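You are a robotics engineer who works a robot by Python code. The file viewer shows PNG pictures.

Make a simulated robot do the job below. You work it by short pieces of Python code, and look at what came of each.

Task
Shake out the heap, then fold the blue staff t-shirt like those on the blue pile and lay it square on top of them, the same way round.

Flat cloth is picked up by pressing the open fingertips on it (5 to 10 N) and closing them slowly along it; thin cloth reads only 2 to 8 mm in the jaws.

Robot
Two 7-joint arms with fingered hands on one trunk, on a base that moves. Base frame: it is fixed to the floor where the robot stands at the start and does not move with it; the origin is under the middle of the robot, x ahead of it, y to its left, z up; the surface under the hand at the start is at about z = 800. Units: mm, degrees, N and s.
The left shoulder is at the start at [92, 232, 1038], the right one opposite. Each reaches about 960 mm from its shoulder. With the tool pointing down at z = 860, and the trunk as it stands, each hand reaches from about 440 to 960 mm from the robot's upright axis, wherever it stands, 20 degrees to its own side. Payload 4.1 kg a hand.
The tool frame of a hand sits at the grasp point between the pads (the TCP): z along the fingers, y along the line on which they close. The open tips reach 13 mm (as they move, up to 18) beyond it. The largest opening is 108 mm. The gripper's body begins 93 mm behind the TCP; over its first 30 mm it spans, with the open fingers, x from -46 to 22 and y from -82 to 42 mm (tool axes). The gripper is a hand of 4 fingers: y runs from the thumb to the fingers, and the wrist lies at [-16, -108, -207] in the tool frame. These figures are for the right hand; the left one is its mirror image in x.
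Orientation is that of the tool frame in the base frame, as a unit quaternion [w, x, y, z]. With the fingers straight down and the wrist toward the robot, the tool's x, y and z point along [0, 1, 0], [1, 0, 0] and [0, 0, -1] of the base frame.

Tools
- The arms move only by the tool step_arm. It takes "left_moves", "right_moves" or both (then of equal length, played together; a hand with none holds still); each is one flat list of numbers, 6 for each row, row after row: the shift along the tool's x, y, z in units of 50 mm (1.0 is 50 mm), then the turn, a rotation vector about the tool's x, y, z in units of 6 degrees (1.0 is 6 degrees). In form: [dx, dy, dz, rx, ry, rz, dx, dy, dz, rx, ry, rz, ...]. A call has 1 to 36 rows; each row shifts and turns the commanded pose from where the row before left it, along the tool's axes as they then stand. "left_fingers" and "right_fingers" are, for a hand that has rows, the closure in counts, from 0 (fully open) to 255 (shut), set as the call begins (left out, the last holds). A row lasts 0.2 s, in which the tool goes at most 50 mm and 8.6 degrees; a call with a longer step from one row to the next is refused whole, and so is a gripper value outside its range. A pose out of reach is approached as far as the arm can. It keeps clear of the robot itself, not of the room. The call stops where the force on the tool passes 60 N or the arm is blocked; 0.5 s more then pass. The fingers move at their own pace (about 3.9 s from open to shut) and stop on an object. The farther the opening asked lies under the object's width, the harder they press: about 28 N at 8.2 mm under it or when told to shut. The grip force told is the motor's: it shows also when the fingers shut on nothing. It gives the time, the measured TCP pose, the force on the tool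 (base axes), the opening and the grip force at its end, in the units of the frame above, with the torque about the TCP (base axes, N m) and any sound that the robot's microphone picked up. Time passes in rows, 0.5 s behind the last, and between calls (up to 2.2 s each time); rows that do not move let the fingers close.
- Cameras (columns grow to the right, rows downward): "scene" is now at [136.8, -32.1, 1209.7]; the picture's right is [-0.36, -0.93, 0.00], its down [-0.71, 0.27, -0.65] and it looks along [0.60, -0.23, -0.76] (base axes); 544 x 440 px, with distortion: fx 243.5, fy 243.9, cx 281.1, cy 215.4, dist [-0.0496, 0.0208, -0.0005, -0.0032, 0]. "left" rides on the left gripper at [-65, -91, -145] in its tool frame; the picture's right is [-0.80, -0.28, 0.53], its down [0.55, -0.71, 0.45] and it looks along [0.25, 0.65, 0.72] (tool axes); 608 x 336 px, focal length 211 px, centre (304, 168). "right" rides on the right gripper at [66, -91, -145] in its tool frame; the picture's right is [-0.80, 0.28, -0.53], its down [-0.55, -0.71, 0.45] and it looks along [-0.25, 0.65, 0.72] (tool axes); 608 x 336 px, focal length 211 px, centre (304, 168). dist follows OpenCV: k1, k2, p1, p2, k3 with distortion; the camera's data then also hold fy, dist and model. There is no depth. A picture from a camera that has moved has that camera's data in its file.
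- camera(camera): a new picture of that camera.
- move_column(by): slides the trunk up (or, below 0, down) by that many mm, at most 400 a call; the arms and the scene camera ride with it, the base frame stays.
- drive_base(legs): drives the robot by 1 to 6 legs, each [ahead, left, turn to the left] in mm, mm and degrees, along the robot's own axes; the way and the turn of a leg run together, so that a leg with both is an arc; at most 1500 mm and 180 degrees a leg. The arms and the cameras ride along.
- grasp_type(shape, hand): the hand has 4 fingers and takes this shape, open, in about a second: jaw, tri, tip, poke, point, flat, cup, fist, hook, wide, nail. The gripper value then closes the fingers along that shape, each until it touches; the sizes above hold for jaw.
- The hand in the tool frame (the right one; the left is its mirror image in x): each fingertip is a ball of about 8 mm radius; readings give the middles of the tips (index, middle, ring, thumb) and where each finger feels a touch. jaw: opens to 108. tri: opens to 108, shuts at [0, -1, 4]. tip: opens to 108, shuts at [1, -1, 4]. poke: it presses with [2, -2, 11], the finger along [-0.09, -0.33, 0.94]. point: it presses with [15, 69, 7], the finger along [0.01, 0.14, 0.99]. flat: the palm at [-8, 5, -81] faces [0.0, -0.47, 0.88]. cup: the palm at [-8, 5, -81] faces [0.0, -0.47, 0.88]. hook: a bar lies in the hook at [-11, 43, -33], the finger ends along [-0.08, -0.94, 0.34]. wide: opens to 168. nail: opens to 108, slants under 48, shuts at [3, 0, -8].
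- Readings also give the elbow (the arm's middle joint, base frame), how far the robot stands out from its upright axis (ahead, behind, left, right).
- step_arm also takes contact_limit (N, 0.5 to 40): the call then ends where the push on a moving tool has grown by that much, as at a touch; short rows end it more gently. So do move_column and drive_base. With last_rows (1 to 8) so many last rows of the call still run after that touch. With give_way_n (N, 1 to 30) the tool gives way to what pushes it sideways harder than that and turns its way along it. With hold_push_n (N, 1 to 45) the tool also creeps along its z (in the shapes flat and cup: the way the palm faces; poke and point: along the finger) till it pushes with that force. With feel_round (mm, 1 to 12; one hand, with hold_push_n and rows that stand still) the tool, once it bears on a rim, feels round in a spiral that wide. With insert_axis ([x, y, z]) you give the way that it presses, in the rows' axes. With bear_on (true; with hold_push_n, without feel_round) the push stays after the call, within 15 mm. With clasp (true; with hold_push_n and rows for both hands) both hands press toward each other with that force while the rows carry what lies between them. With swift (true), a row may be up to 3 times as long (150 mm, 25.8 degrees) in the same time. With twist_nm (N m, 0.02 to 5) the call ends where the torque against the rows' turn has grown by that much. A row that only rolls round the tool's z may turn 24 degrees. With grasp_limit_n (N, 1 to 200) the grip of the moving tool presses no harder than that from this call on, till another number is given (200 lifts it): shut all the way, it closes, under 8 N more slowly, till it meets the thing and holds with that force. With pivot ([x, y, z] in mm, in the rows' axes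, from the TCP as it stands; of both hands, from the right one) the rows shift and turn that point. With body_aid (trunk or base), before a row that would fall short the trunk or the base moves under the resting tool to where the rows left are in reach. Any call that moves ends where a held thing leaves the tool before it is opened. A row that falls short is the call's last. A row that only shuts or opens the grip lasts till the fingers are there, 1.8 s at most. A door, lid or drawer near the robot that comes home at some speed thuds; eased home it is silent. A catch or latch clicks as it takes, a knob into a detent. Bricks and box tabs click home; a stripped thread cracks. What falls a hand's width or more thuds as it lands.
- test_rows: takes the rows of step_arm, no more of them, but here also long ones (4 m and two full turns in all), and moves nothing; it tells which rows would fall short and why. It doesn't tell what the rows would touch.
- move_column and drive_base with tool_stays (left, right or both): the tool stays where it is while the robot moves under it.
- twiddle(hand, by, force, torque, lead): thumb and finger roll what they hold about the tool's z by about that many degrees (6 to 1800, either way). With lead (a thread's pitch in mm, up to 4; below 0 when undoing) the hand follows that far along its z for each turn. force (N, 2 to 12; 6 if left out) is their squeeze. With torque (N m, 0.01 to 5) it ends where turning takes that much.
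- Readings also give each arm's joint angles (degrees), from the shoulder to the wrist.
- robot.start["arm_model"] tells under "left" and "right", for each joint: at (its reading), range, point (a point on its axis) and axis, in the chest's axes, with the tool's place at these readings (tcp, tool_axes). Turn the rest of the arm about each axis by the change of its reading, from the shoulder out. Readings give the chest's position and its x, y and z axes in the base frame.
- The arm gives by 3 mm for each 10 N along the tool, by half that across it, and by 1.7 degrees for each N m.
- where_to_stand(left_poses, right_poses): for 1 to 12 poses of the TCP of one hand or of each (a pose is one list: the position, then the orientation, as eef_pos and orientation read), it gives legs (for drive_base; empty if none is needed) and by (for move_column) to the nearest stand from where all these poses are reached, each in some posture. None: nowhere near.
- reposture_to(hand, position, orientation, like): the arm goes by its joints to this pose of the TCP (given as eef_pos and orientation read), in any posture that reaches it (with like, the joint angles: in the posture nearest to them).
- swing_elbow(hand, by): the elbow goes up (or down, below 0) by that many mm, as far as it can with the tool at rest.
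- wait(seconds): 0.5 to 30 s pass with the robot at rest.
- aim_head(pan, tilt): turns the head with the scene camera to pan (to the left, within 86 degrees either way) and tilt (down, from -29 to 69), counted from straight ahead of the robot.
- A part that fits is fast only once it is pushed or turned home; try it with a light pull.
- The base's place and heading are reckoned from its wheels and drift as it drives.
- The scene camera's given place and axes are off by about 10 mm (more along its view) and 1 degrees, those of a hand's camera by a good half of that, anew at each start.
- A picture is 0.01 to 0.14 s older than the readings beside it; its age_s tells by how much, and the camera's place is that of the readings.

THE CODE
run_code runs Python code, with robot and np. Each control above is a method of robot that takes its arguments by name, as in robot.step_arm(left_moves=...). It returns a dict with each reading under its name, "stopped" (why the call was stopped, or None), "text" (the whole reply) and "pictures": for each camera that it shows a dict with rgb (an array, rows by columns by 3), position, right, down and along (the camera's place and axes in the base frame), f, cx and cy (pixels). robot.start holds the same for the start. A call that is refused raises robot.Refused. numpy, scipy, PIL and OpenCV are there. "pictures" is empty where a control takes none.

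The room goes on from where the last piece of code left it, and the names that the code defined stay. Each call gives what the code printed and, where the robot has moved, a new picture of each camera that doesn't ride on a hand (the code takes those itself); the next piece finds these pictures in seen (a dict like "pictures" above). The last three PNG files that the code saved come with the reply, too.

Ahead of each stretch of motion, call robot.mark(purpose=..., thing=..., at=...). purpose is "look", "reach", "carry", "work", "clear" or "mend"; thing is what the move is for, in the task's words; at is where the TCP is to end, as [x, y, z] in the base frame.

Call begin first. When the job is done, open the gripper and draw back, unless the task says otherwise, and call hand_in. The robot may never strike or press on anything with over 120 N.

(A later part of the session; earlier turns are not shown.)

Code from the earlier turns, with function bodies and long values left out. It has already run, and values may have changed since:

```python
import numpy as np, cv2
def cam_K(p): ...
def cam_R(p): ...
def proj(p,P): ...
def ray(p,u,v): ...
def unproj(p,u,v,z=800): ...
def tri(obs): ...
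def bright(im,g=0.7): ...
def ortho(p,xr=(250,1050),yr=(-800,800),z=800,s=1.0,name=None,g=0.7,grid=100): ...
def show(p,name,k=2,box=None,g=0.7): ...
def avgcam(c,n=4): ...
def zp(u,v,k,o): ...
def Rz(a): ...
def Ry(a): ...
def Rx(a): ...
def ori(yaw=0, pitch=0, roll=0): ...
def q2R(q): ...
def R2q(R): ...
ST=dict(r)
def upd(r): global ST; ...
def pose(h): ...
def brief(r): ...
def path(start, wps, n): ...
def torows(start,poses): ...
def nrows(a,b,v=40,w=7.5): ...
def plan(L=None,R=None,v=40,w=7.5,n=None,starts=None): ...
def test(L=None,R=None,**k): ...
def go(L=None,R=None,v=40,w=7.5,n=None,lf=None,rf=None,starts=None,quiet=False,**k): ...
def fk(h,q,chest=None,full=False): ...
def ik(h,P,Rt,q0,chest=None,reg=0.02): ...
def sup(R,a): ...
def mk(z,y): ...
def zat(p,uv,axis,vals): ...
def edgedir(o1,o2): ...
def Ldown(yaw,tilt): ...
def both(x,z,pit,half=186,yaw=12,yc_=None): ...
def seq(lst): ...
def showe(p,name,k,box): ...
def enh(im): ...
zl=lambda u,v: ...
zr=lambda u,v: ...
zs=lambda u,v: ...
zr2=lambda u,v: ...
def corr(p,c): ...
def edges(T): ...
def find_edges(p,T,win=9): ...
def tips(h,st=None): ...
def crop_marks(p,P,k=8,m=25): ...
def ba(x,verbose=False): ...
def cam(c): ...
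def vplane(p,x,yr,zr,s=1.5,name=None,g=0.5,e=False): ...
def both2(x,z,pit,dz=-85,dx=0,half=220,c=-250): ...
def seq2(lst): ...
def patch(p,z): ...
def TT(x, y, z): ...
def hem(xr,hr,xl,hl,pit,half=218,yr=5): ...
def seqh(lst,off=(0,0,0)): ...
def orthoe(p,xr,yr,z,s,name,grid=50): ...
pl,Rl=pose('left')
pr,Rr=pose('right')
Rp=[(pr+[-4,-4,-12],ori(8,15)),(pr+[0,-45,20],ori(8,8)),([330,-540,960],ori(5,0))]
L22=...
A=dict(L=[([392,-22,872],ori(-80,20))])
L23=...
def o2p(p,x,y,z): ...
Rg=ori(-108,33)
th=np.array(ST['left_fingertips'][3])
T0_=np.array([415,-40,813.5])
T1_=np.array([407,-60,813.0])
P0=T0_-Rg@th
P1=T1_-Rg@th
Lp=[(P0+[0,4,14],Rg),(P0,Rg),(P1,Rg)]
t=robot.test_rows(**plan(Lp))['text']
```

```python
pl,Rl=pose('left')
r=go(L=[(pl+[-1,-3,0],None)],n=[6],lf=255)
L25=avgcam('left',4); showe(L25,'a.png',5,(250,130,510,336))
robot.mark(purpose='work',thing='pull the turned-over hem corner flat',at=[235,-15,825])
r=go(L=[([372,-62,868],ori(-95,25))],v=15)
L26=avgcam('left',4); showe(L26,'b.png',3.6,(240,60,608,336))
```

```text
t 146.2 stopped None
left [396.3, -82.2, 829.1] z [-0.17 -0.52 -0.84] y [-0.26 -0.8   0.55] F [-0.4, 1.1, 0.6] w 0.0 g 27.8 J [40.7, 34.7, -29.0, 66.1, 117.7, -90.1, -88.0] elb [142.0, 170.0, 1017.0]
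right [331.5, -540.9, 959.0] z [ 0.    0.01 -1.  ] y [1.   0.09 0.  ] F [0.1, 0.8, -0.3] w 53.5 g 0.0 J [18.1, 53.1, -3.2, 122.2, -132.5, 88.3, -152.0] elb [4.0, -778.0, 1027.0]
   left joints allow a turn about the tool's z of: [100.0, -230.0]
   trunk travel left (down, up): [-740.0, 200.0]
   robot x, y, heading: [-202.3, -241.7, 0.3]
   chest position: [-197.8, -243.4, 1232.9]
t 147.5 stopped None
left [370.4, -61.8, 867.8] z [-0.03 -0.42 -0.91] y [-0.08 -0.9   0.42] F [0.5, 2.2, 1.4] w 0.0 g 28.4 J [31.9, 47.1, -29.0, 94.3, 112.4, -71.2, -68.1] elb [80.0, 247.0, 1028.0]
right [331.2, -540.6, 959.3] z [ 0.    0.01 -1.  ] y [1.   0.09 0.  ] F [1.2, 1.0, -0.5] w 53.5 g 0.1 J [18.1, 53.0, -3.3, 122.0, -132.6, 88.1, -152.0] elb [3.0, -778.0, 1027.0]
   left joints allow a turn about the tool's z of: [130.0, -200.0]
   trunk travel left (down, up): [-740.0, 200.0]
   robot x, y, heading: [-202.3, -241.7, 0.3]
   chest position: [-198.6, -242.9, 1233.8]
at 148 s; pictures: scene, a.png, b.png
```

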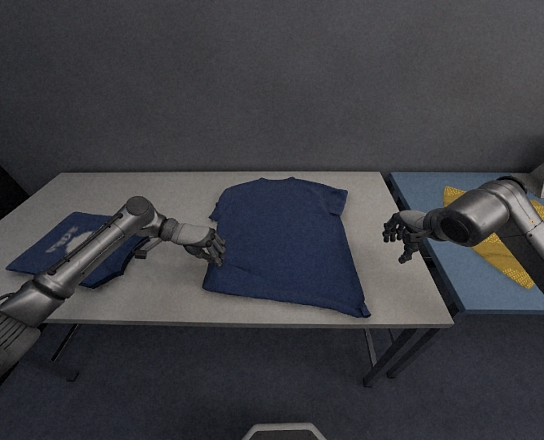

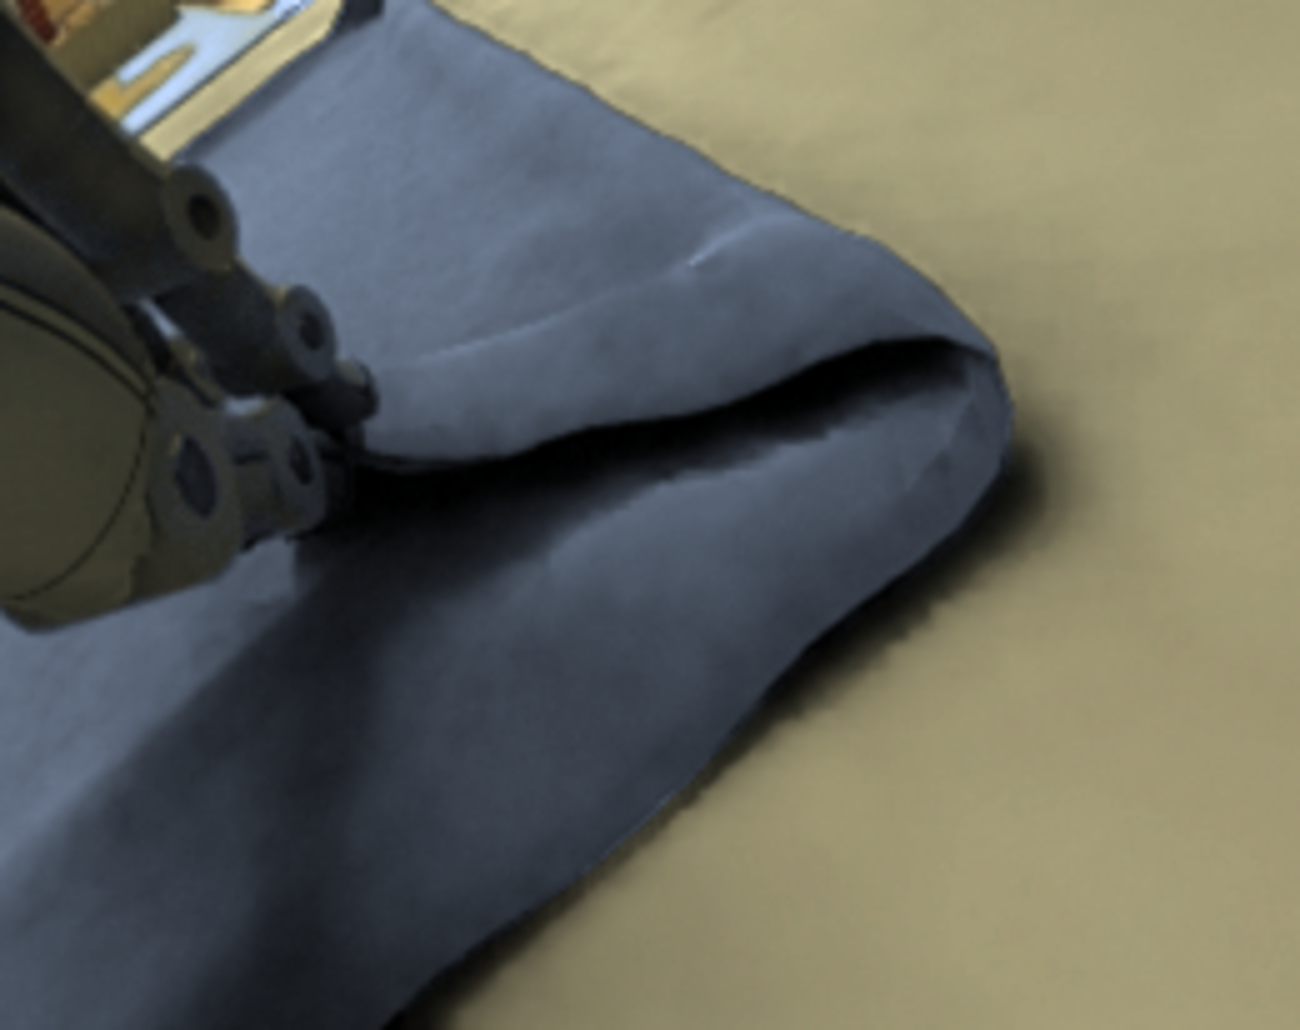

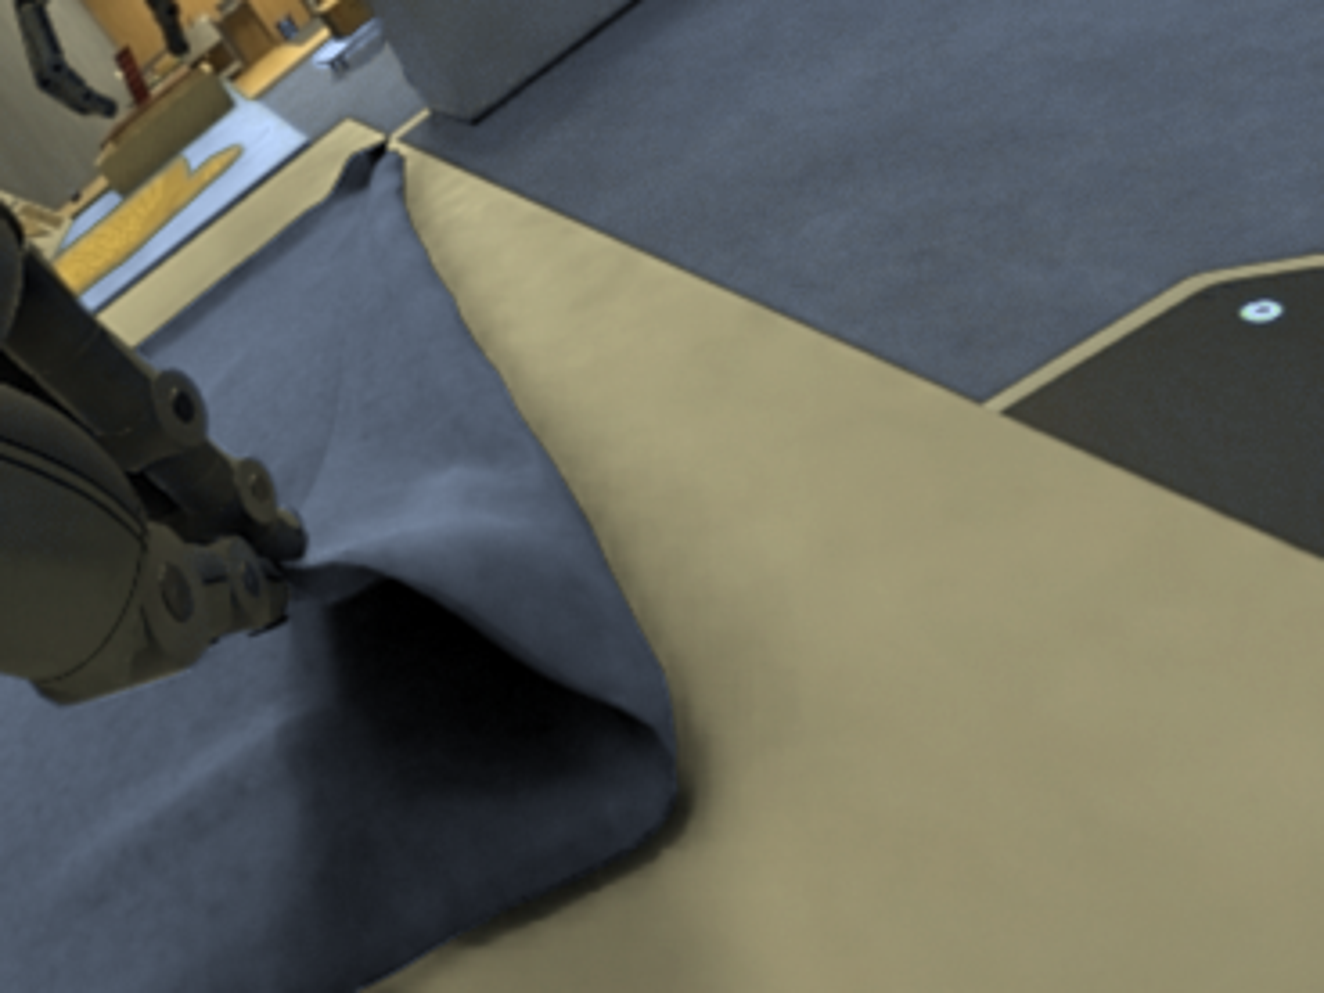

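```python
Lp=[([310,-32,882],ori(-95,12)),([255,-14,852],ori(-95,5)),([227,-8,824],ori(-95,0))]
t=robot.test_rows(**plan(Lp))['text']; print(t)
if 'every row' in t:
    r=go(Lp,v=[25,22,15])
    S27=avgcam('scene',12); orthoe(S27,(150,950),(-620,150),805,1.4,'a.png')
    L27=avgcam('left',4); show(L27,'b.png',k=2.2,g=0.5)
```

```text
every row is in reach
left fingertips at the last pose, as now bent (base frame): [[217.0, -9.0, 819.0], [236.0, -8.0, 819.0], [255.0, -10.0, 823.0], [228.0, -2.0, 820.0]]
t 152.6 stopped None
left [227.0, -7.7, 823.4] z [-0.   -0.01 -1.  ] y [-0.09 -1.    0.01] F [0.3, 0.4, 2.6] w 0.0 g 28.3 J [19.6, 63.0, -38.5, 126.9, 85.6, -63.7, -45.7] elb [-10.0, 322.0, 1066.0]
right [331.5, -540.5, 959.2] z [ 0.    0.01 -1.  ] y [1.   0.09 0.  ] F [0.3, 1.0, 1.4] w 53.5 g 0.1 J [18.2, 53.0, -3.3, 122.0, -132.6, 88.3, -152.0] elb [4.0, -778.0, 1027.0]
   left joints allow a turn about the tool's z of: [210.0, -170.0]
   trunk travel left (down, up): [-740.0, 200.0]
   robot x, y, heading: [-202.3, -241.7, 0.3]
   chest position: [-198.9, -243.0, 1232.9]
at 153 s; pictures: scene, a.png, b.png
```

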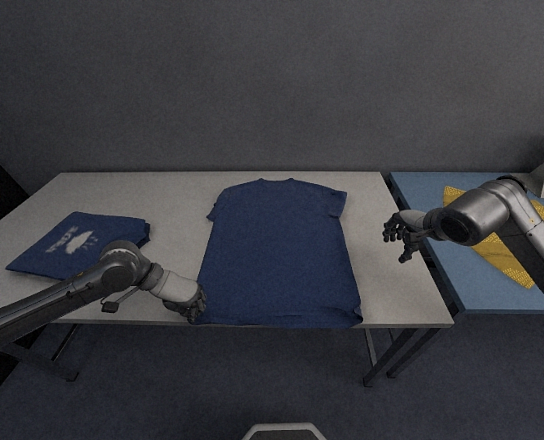

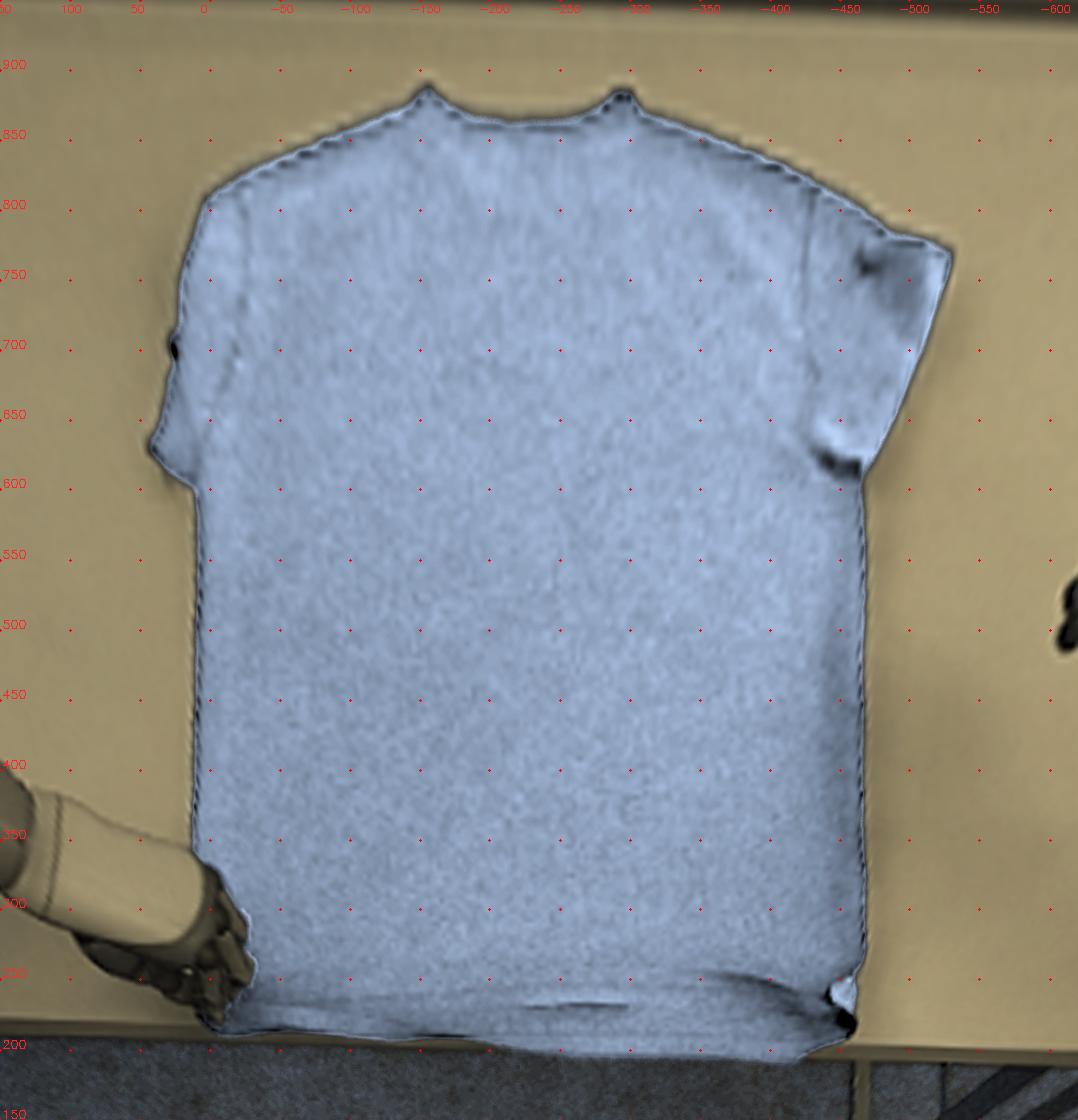

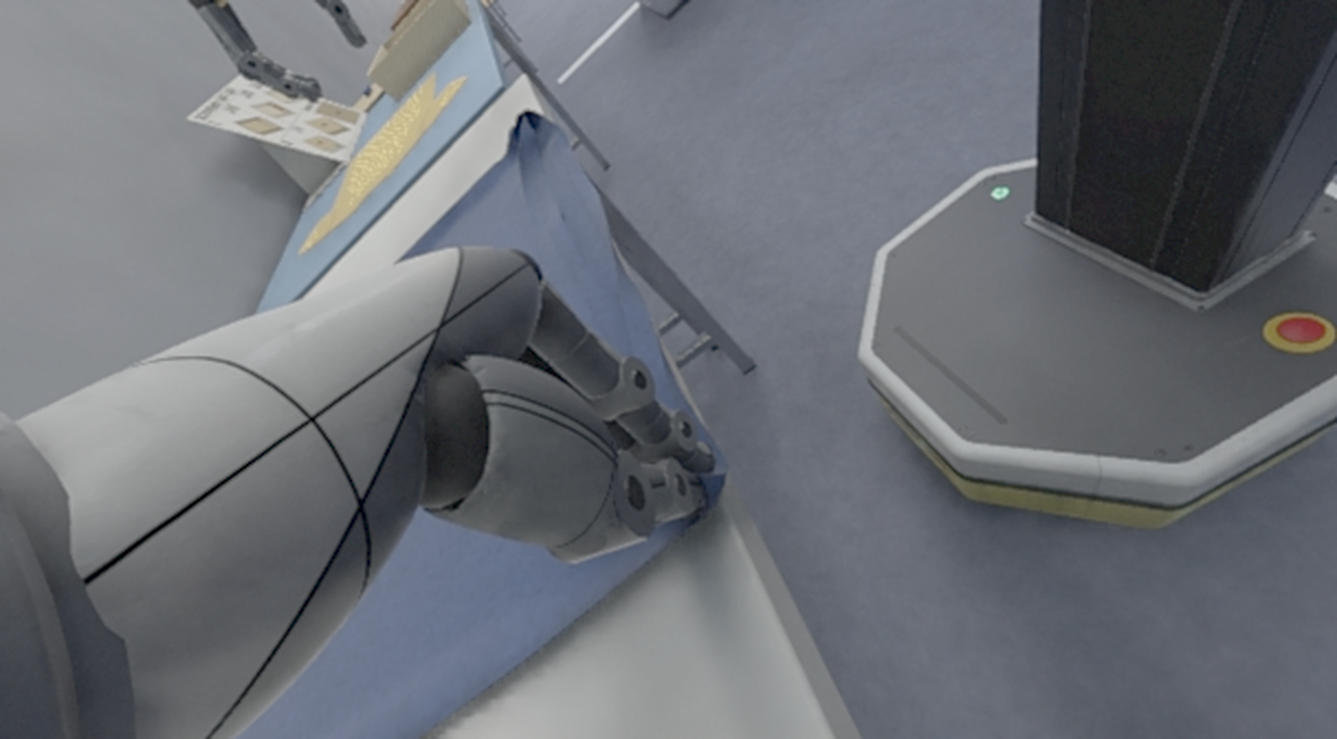

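```python
def chest_at(xb,yb,th,z=None):
    z=ST['chest position'][2] if z is None else z
    return np.array([xb+3*np.cos(np.radians(th)),yb+3*np.sin(np.radians(th)),z]),Rz(th)@np.array(ST['chest axes']).T@np.eye(3) if abs(ST['robot x, y, heading'][2])<1 else Rz(th)
def chest_at(xb,yb,th,z=None):
    z=ST['chest position'][2] if z is None else z
    return np.array([xb+8*np.cos(np.radians(th)),yb+8*np.sin(np.radians(th)),z-3]),Rz(th)@Ry(0.24)
def leg_to(xb,yb,th):
    x0,y0,t0=ST['robot x, y, heading']; d=(Rz(-t0)@np.array([xb-x0,yb-y0,0]))[:2]; a=np.radians(th-t0)
    if abs(a)>1e-3:
        V=np.array([[np.sin(a),-(1-np.cos(a))],[1-np.cos(a),np.sin(a)]])/a; d=np.linalg.solve(V,d)
    return [float(d[0]),float(d[1]),float(th-t0)]
qR=np.array([50,50,-30,90,80,-80,-20.]); qL=np.array(ST['left_joint angles'])
for st in [(-70,-310,35),(-50,-300,35),(-60,-330,42),(-40,-260,30)]:
    ch=chest_at(*st); print(st)
    for P,yw in [([700,20,815],75),([710,80,900],75),([720,-200,830],75),([780,120,815],70)]: print('  R',P,ik('right',np.array(P),ori(yw),qR,ch))
    for P,yw in [([227,-8,823],-95),([227,-90,900],-80),([227,-170,830],-70)]: print('  L',P,ik('left',np.array(P),ori(yw),qL,ch))
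```

```text
(-70, -310, 35)
  R [700, 20, 815] (array([ 54.,  26., -41.,  56.,  61., -53., -15.]), 0.0)
  R [710, 80, 900] (array([ 66.,  22., -43.,  45.,  65., -57., -15.]), 0.0)
  R [720, -200, 830] (array([ 34.,  48., -28.,  83.,  69., -60., -20.]), 0.0)
  R [780, 120, 815] (array([ 72.,  14., -70.,  21.,  90., -32., -20.]), 57.6)
  L [227, -8, 823] (array([ 38.,  41., -54., 121.,  87., -80., -56.]), 0.0)
  L [227, -90, 900] (array([ 40.,  37., -53., 136.,  76., -79., -23.]), 0.0)
  L [227, -170, 830] (array([ 28.,  24., -62., 133.,  50., -81., -15.]), 0.0)
(-50, -300, 35)
  R [700, 20, 815] (array([ 50.,  27., -40.,  65.,  57., -56., -10.]), 0.0)
  R [710, 80, 900] (array([ 62.,  24., -41.,  57.,  61., -59.,  -8.]), 0.0)
  R [720, -200, 830] (array([ 30.,  49., -27.,  89.,  67., -60., -17.]), 0.0)
  R [780, 120, 815] (array([ 72.,  14., -69.,  21.,  90., -34., -21.]), 40.7)
  L [227, -8, 823] (array([ 36.,  43., -54., 125.,  86., -80., -54.]), 0.0)
  L [227, -90, 900] (array([ 38.,  37., -54., 140.,  74., -80., -21.]), 0.0)
  L [227, -170, 830] (array([ 25.,  24., -63., 136.,  47., -83., -14.]), 0.0)
(-60, -330, 42)
  R [700, 20, 815] (array([ 47.,  33., -37.,  65.,  57., -55.,  -8.]), 0.0)
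  R [710, 80, 900] (array([ 59.,  30., -39.,  58.,  60., -59.,  -7.]), 0.0)
  R [720, -200, 830] (array([ 25.,  53., -22.,  90.,  67., -59., -15.]), 0.0)
  R [780, 120, 815] (array([ 70.,  20., -67.,  21.,  90., -34., -21.]), 39.0)
  L [227, -8, 823] (array([ 42.,  36., -56., 116.,  89., -84., -61.]), 0.0)
  L [227, -90, 900] (array([ 44.,  33., -55., 132.,  80., -80., -29.]), 0.0)
  L [227, -170, 830] (array([ 32.,  22., -64., 130.,  55., -80., -19.]), 0.0)
(-40, -260, 30)
  R [700, 20, 815] (array([ 49.,  26., -41.,  68.,  56., -57., -10.]), 0.0)
  R [710, 80, 900] (array([ 61.,  23., -42.,  62.,  60., -61.,  -8.]), 0.0)
  R [720, -200, 830] (array([ 32.,  48., -29.,  89.,  68., -61., -19.]), 0.0)
  R [780, 120, 815] (array([ 73.,  11., -67.,  21.,  90., -36., -24.]), 32.3)
  L [227, -8, 823] (array([ 32.,  45., -55., 133.,  80., -77., -47.]), 0.0)
  L [227, -90, 900] (array([  16.,   12.,  -35.,  142.,   62., -113.,  -27.]), 10.2)
  L [227, -170, 830] (array([ 20.,  21., -65., 139.,  38., -86., -10.]), 0.0)
at 153 s; pictures: none, as the robot has not moved
```

```python
robot.mark(purpose='reach',thing='the left sleeve of the blue t-shirt',at=[700,15,815])
r=upd(robot.drive_base(legs=[leg_to(-55,-305,38)],tool_stays='left')); brief(r)
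upd(robot.aim_head(pan=-22,tilt=48))
S28=avgcam('scene',10); show(S28,'a.png',g=0.55); orthoe(S28,(150,950),(-620,200),805,1.3,'b.png')
R28=avgcam('right',6); show(R28,'c.png',k=2.2,g=0.5)
```

```text
t 159.8 stopped None
left [220.1, 1.6, 823.8] z [ 0.   -0.01 -1.  ] y [-0.06 -1.    0.01] F [-1.9, 1.0, -0.7] w 0.0 g 27.8 J [39.3, 39.7, -55.5, 121.4, 87.0, -80.2, -56.6] elb [-78.0, 241.0, 1016.0]
right [546.6, -198.3, 958.9] z [-0.    0.01 -1.  ] y [0.72 0.7  0.  ] F [-0.2, 2.5, -0.8] w 53.5 g 0.1 J [18.2, 53.0, -3.2, 122.0, -132.6, 88.3, -152.0] elb [442.0, -589.0, 1027.0]
   trunk travel left (down, up): [-740.0, 200.0]
   robot x, y, heading: [-54.6, -302.9, 39.4]
   chest position: [-52.2, -301.5, 1232.8]
at 161 s; pictures: scene, a.png, b.png, c.png
```

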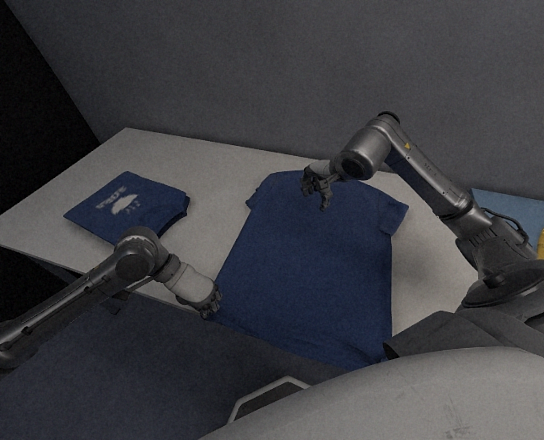

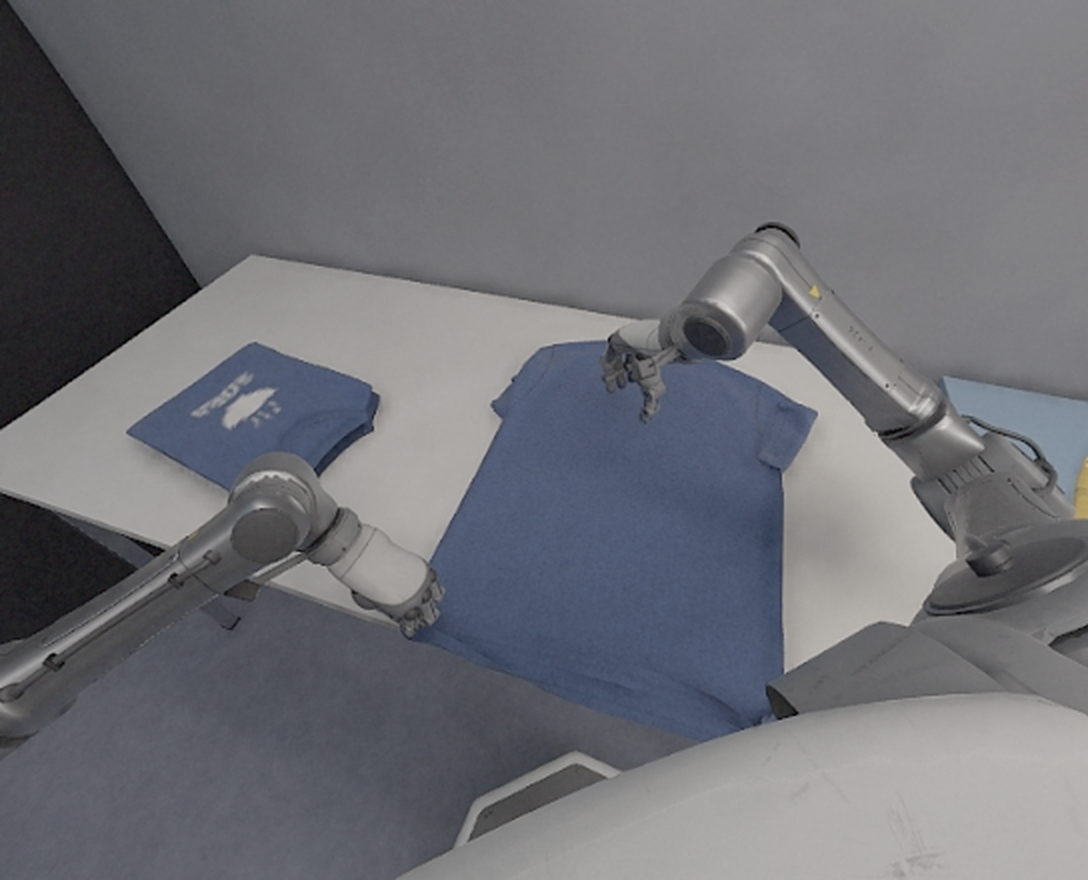

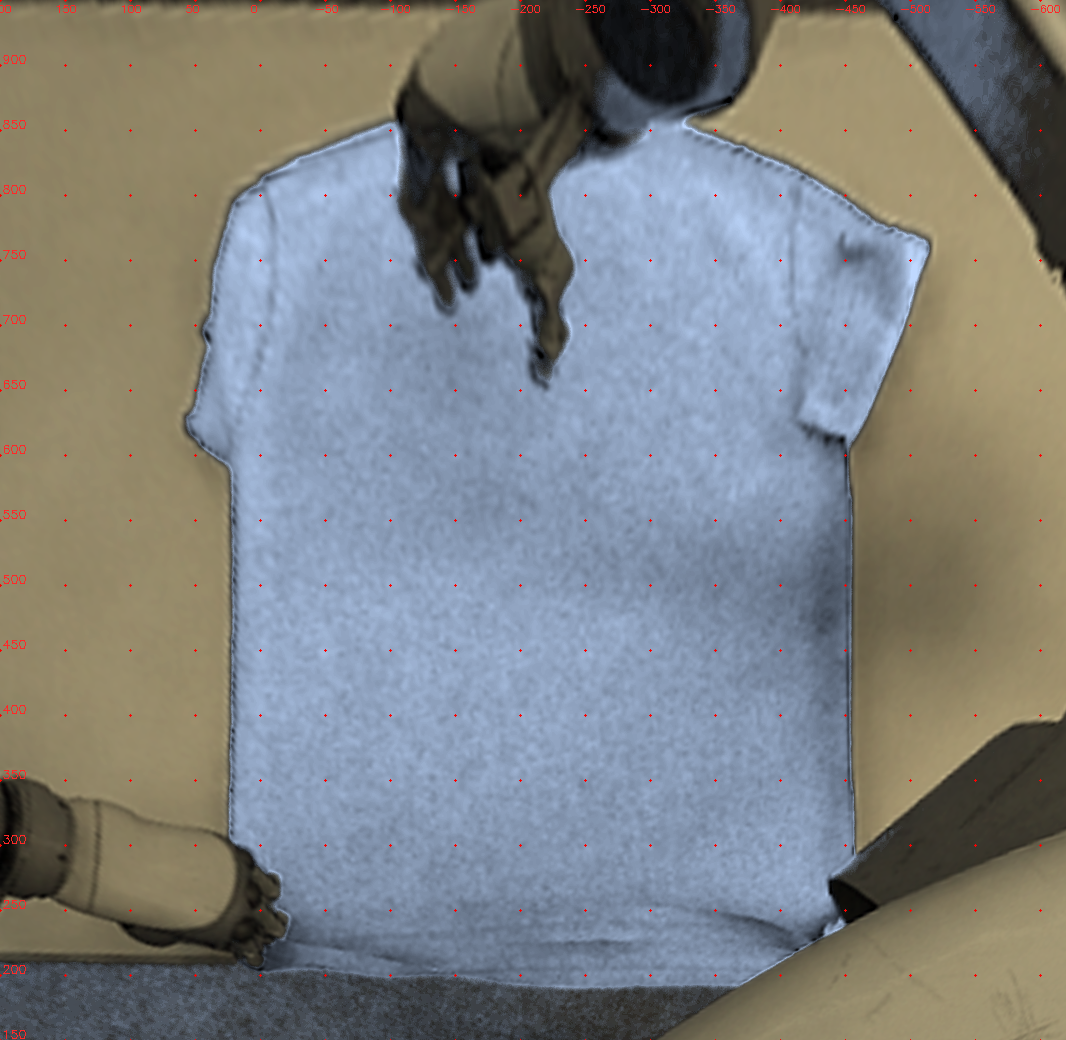

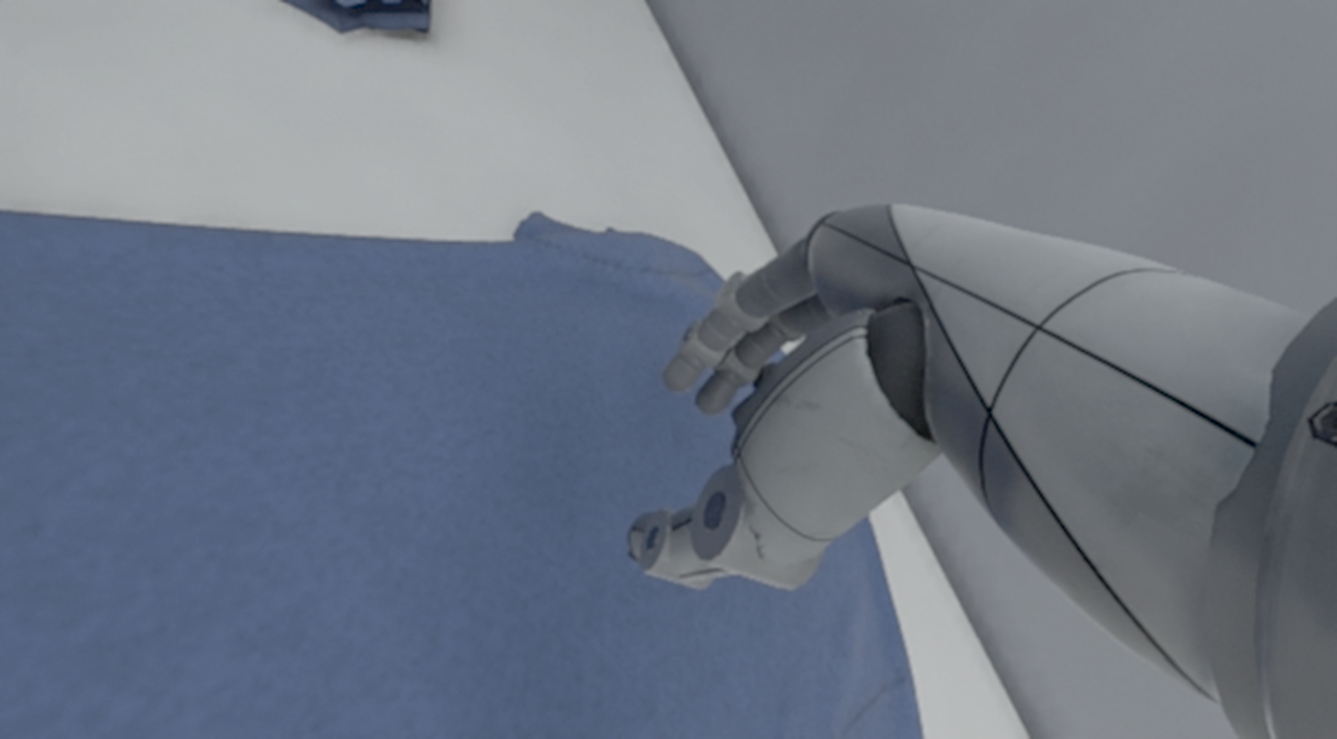

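```python
for yw in (55,65,75,85):
    print(yw,robot.test_rows(**plan(R=[([685,30,900],ori(yw)),([685,30,814],None),([695,90,900],None),([700,-190,830],None)]))['text'].split('\n')[0][:250])
ch=chest_at(*ST['robot x, y, heading'])
q0=np.array(ST['right_joint angles'])
q1,e=ik('right',np.array([680,25,900]),ori(80),qR,ch); print(q1,e)
for s in np.linspace(0,1,7):
    p,R,pts=fk('right',q0+(q1-q0)*s,ch,full=True); print('  ',p.round(),'z',R[:,2].round(2),'wrist',pts[5].round())
```

```text
55 every row is in reach
65 right hand would fall short: row 7, 8, 9, 10, 11, 12, 13, 19, 20, 21 (row 7: joint 7 at its end (1 is at the shoulder); short by 27.0 mm and 2.0 degrees; another posture of the arm reaches the last pose; with body_aid the robot looks for a place from
75 right hand would fall short: row 6, 7, 9, 11, 12, 13, 20 (row 6: joint 7 at its end (1 is at the shoulder); short by 36.0 mm and 4.0 degrees; another posture of the arm reaches the last pose; with body_aid the robot looks for a place from which the r
85 right hand would fall short: row 5, 6, 7, 10, 11, 12, 13 (row 5: joint 7 at its end (1 is at the shoulder); short by 34.0 mm and 5.0 degrees; another posture of the arm reaches the last pose; with body_aid the robot looks for a place from which the r
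[ 49.  37. -35.  79.  60. -65.  -6.] 0.0
   [ 547. -196.  959.] z [ 0.    0.01 -1.  ] wrist [ 481. -285. 1165.]
   [ 450.  -71. 1066.] z [-0.59  0.54 -0.59] wrist [ 501. -266. 1185.]
   [ 467.  -25. 1238.] z [-0.67  0.67  0.34] wrist [ 539. -245. 1200.]
   [ 621.  -19. 1320.] z [0.07 0.51 0.86] wrist [ 587. -216. 1200.]
   [ 781.   -3. 1229.] z [0.85 0.37 0.38] wrist [ 634. -179. 1181.]
   [ 806.   21. 1040.] z [ 0.79  0.24 -0.56] wrist [ 668. -134. 1148.]
   [686.  23. 902.] z [ 0.  0. -1.] wrist [ 681.  -87. 1108.]
at 161 s; pictures: scene
```

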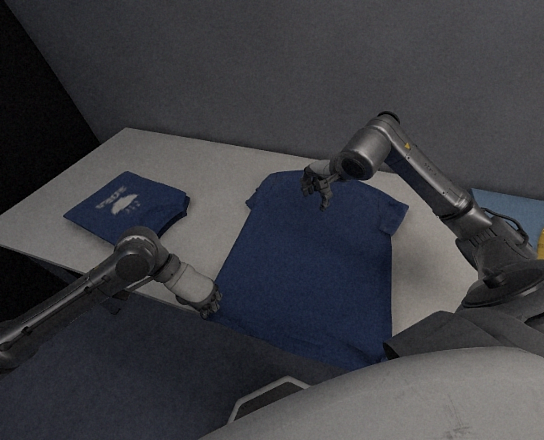

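```python
try:
    r=upd(robot.reposture_to(hand='right',position=[680,35,900],orientation=R2q(ori(80)),like=[float(x) for x in q1])); brief(r)
    R29=avgcam('right',8); showe(R29,'c.png',3.6,(60,40,420,336))
    orthoe(R29,(560,860),(-60,120),808,3.2,'b.png',grid=20)
except robot.Refused as e: print('refused',e)
```

```text
t 166.1 stopped None
left [219.8, 1.9, 823.8] z [ 0.   -0.01 -1.  ] y [-0.06 -1.    0.01] F [-0.7, 0.2, -1.0] w 0.0 g 28.3 J [39.3, 39.8, -55.5, 121.6, 86.9, -80.2, -56.4] elb [-79.0, 241.0, 1016.0]
right [680.2, 34.7, 899.7] z [-0. -0. -1.] y [ 0.17  0.98 -0.  ] F [1.2, 2.3, 0.5] w 53.5 g 0.0 J [50.0, 35.1, -35.0, 77.3, 59.5, -65.6, -6.7] elb [495.0, -366.0, 1062.0]
   trunk travel left (down, up): [-740.0, 200.0]
   robot x, y, heading: [-54.6, -302.9, 39.4]
   chest position: [-51.6, -300.2, 1232.8]
at 166 s; pictures: scene, c.png, b.png
```

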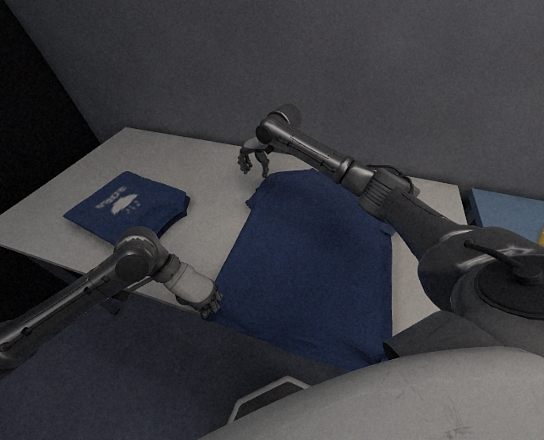

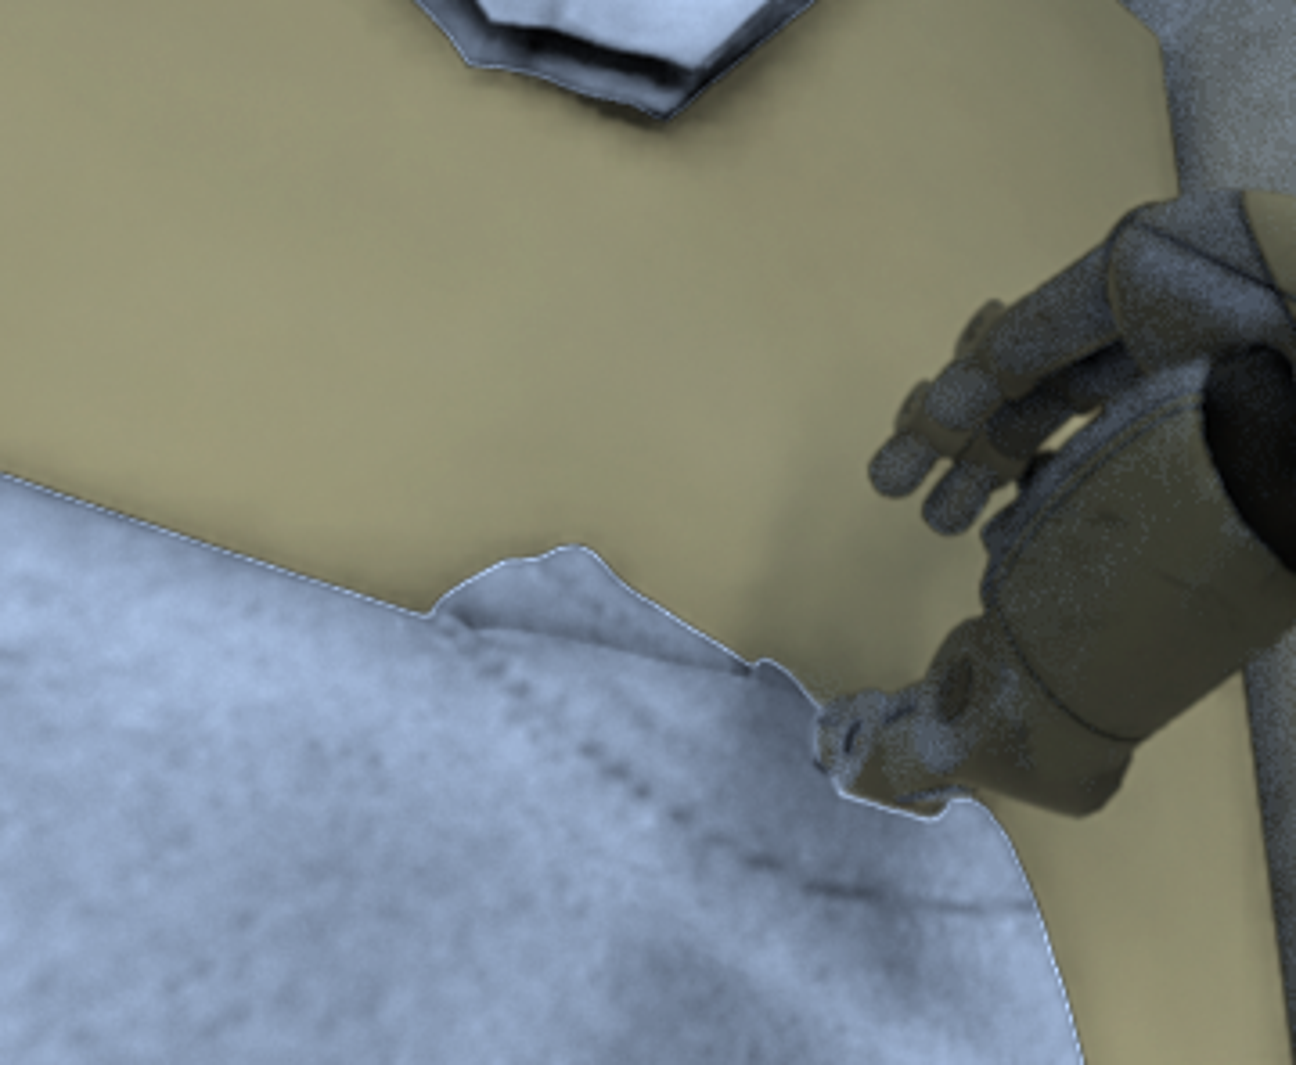

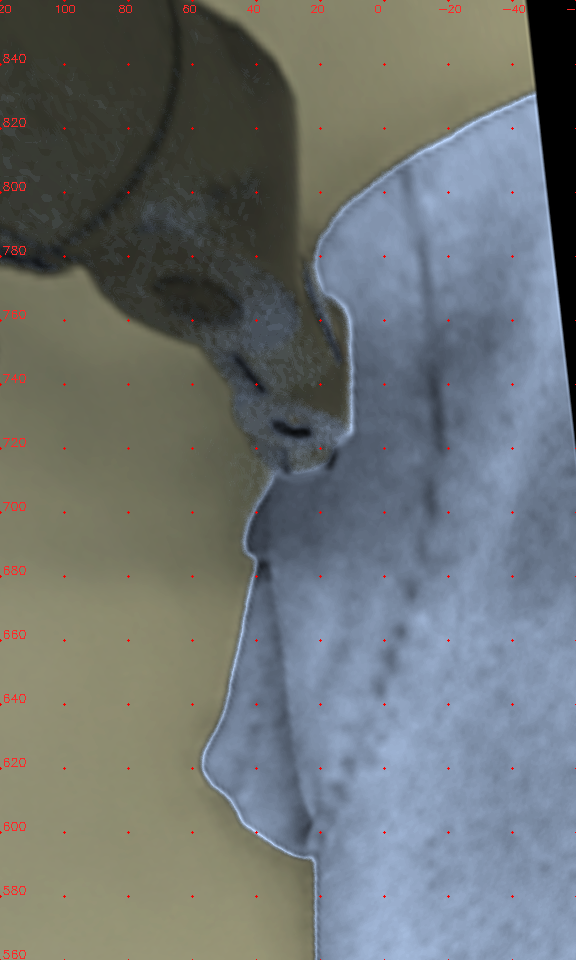

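```python
Rp=[([755,16,850],ori(85)),([758,15,822],None)]
t=robot.test_rows(**plan(R=Rp+[([758,15,810],None),([758,-70,890],None),([758,-160,828],None)]))['text']; print(t)
if 'every row' in t:
    r=go(R=Rp,v=[28,15],rf=140,quiet=True)
    r=upd(robot.step_arm(right_moves=[0]*6*3,hold_push_n=5)); brief(r)
    R30=avgcam('right',4); showe(R30,'a.png',3.6,(60,40,420,336))
    r=upd(robot.step_arm(right_moves=[0]*6*6,right_fingers=255,hold_push_n=5)); brief(r)
    R31=avgcam('right',4); showe(R31,'b.png',3.6,(60,40,420,336))
```

```text
every row is in reach
right fingertips at the last pose, as now bent (base frame): [[753.0, -125.0, 824.0], [771.0, -126.0, 824.0], [789.0, -127.0, 828.0], [758.0, -194.0, 825.0]]
t 169.6 stopped None
left [219.9, 1.9, 823.8] z [ 0.   -0.01 -1.  ] y [-0.06 -1.    0.01] F [-0.6, 0.2, -0.7] w 0.0 g 28.3 J [39.3, 39.8, -55.5, 121.7, 86.9, -80.2, -56.4] elb [-79.0, 241.0, 1016.0]
right [758.3, 15.6, 820.1] z [ 0.    0.01 -1.  ] y [0.09 1.   0.01] F [0.3, -1.1, 1.1] w 49.0 g 0.2 J [57.7, 28.4, -33.7, 40.9, 73.8, -57.4, -40.7] elb [489.0, -301.0, 1088.0]
   left_mean force: [-0.56, 0.21, -0.82]
   right_mean force: [-0.04, -0.6, 1.34]
   right joints allow a turn about the tool's z of: [110.0, 0.0]
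   trunk travel left (down, up): [-740.0, 200.0]
   robot x, y, heading: [-54.6, -302.9, 39.4]
   chest position: [-51.4, -300.0, 1232.8]
t 173.9 stopped None
left [219.6, 1.8, 823.9] z [ 0.   -0.01 -1.  ] y [-0.06 -1.    0.01] F [-0.5, 0.2, -0.9] w 0.0 g 27.5 J [39.3, 39.8, -55.5, 121.6, 86.9, -80.2, -56.4] elb [-79.0, 241.0, 1016.0]
right [757.9, 15.7, 815.9] z [ 0.    0.01 -1.  ] y [0.09 1.   0.01] F [1.1, -0.9, 4.6] w 0.0 g 28.2 J [58.1, 27.8, -33.6, 39.3, 74.0, -57.0, -41.8] elb [488.0, -297.0, 1088.0]
   left_mean force: [-0.49, 0.19, -0.83]
   right_mean force: [1.05, -0.84, 4.81]
   right joints allow a turn about the tool's z of: [110.0, 0.0]
   trunk travel left (down, up): [-740.0, 200.0]
   robot x, y, heading: [-54.6, -302.9, 39.4]
   chest position: [-52.2, -300.4, 1232.8]
at 174 s; pictures: scene, a.png, b.png
```

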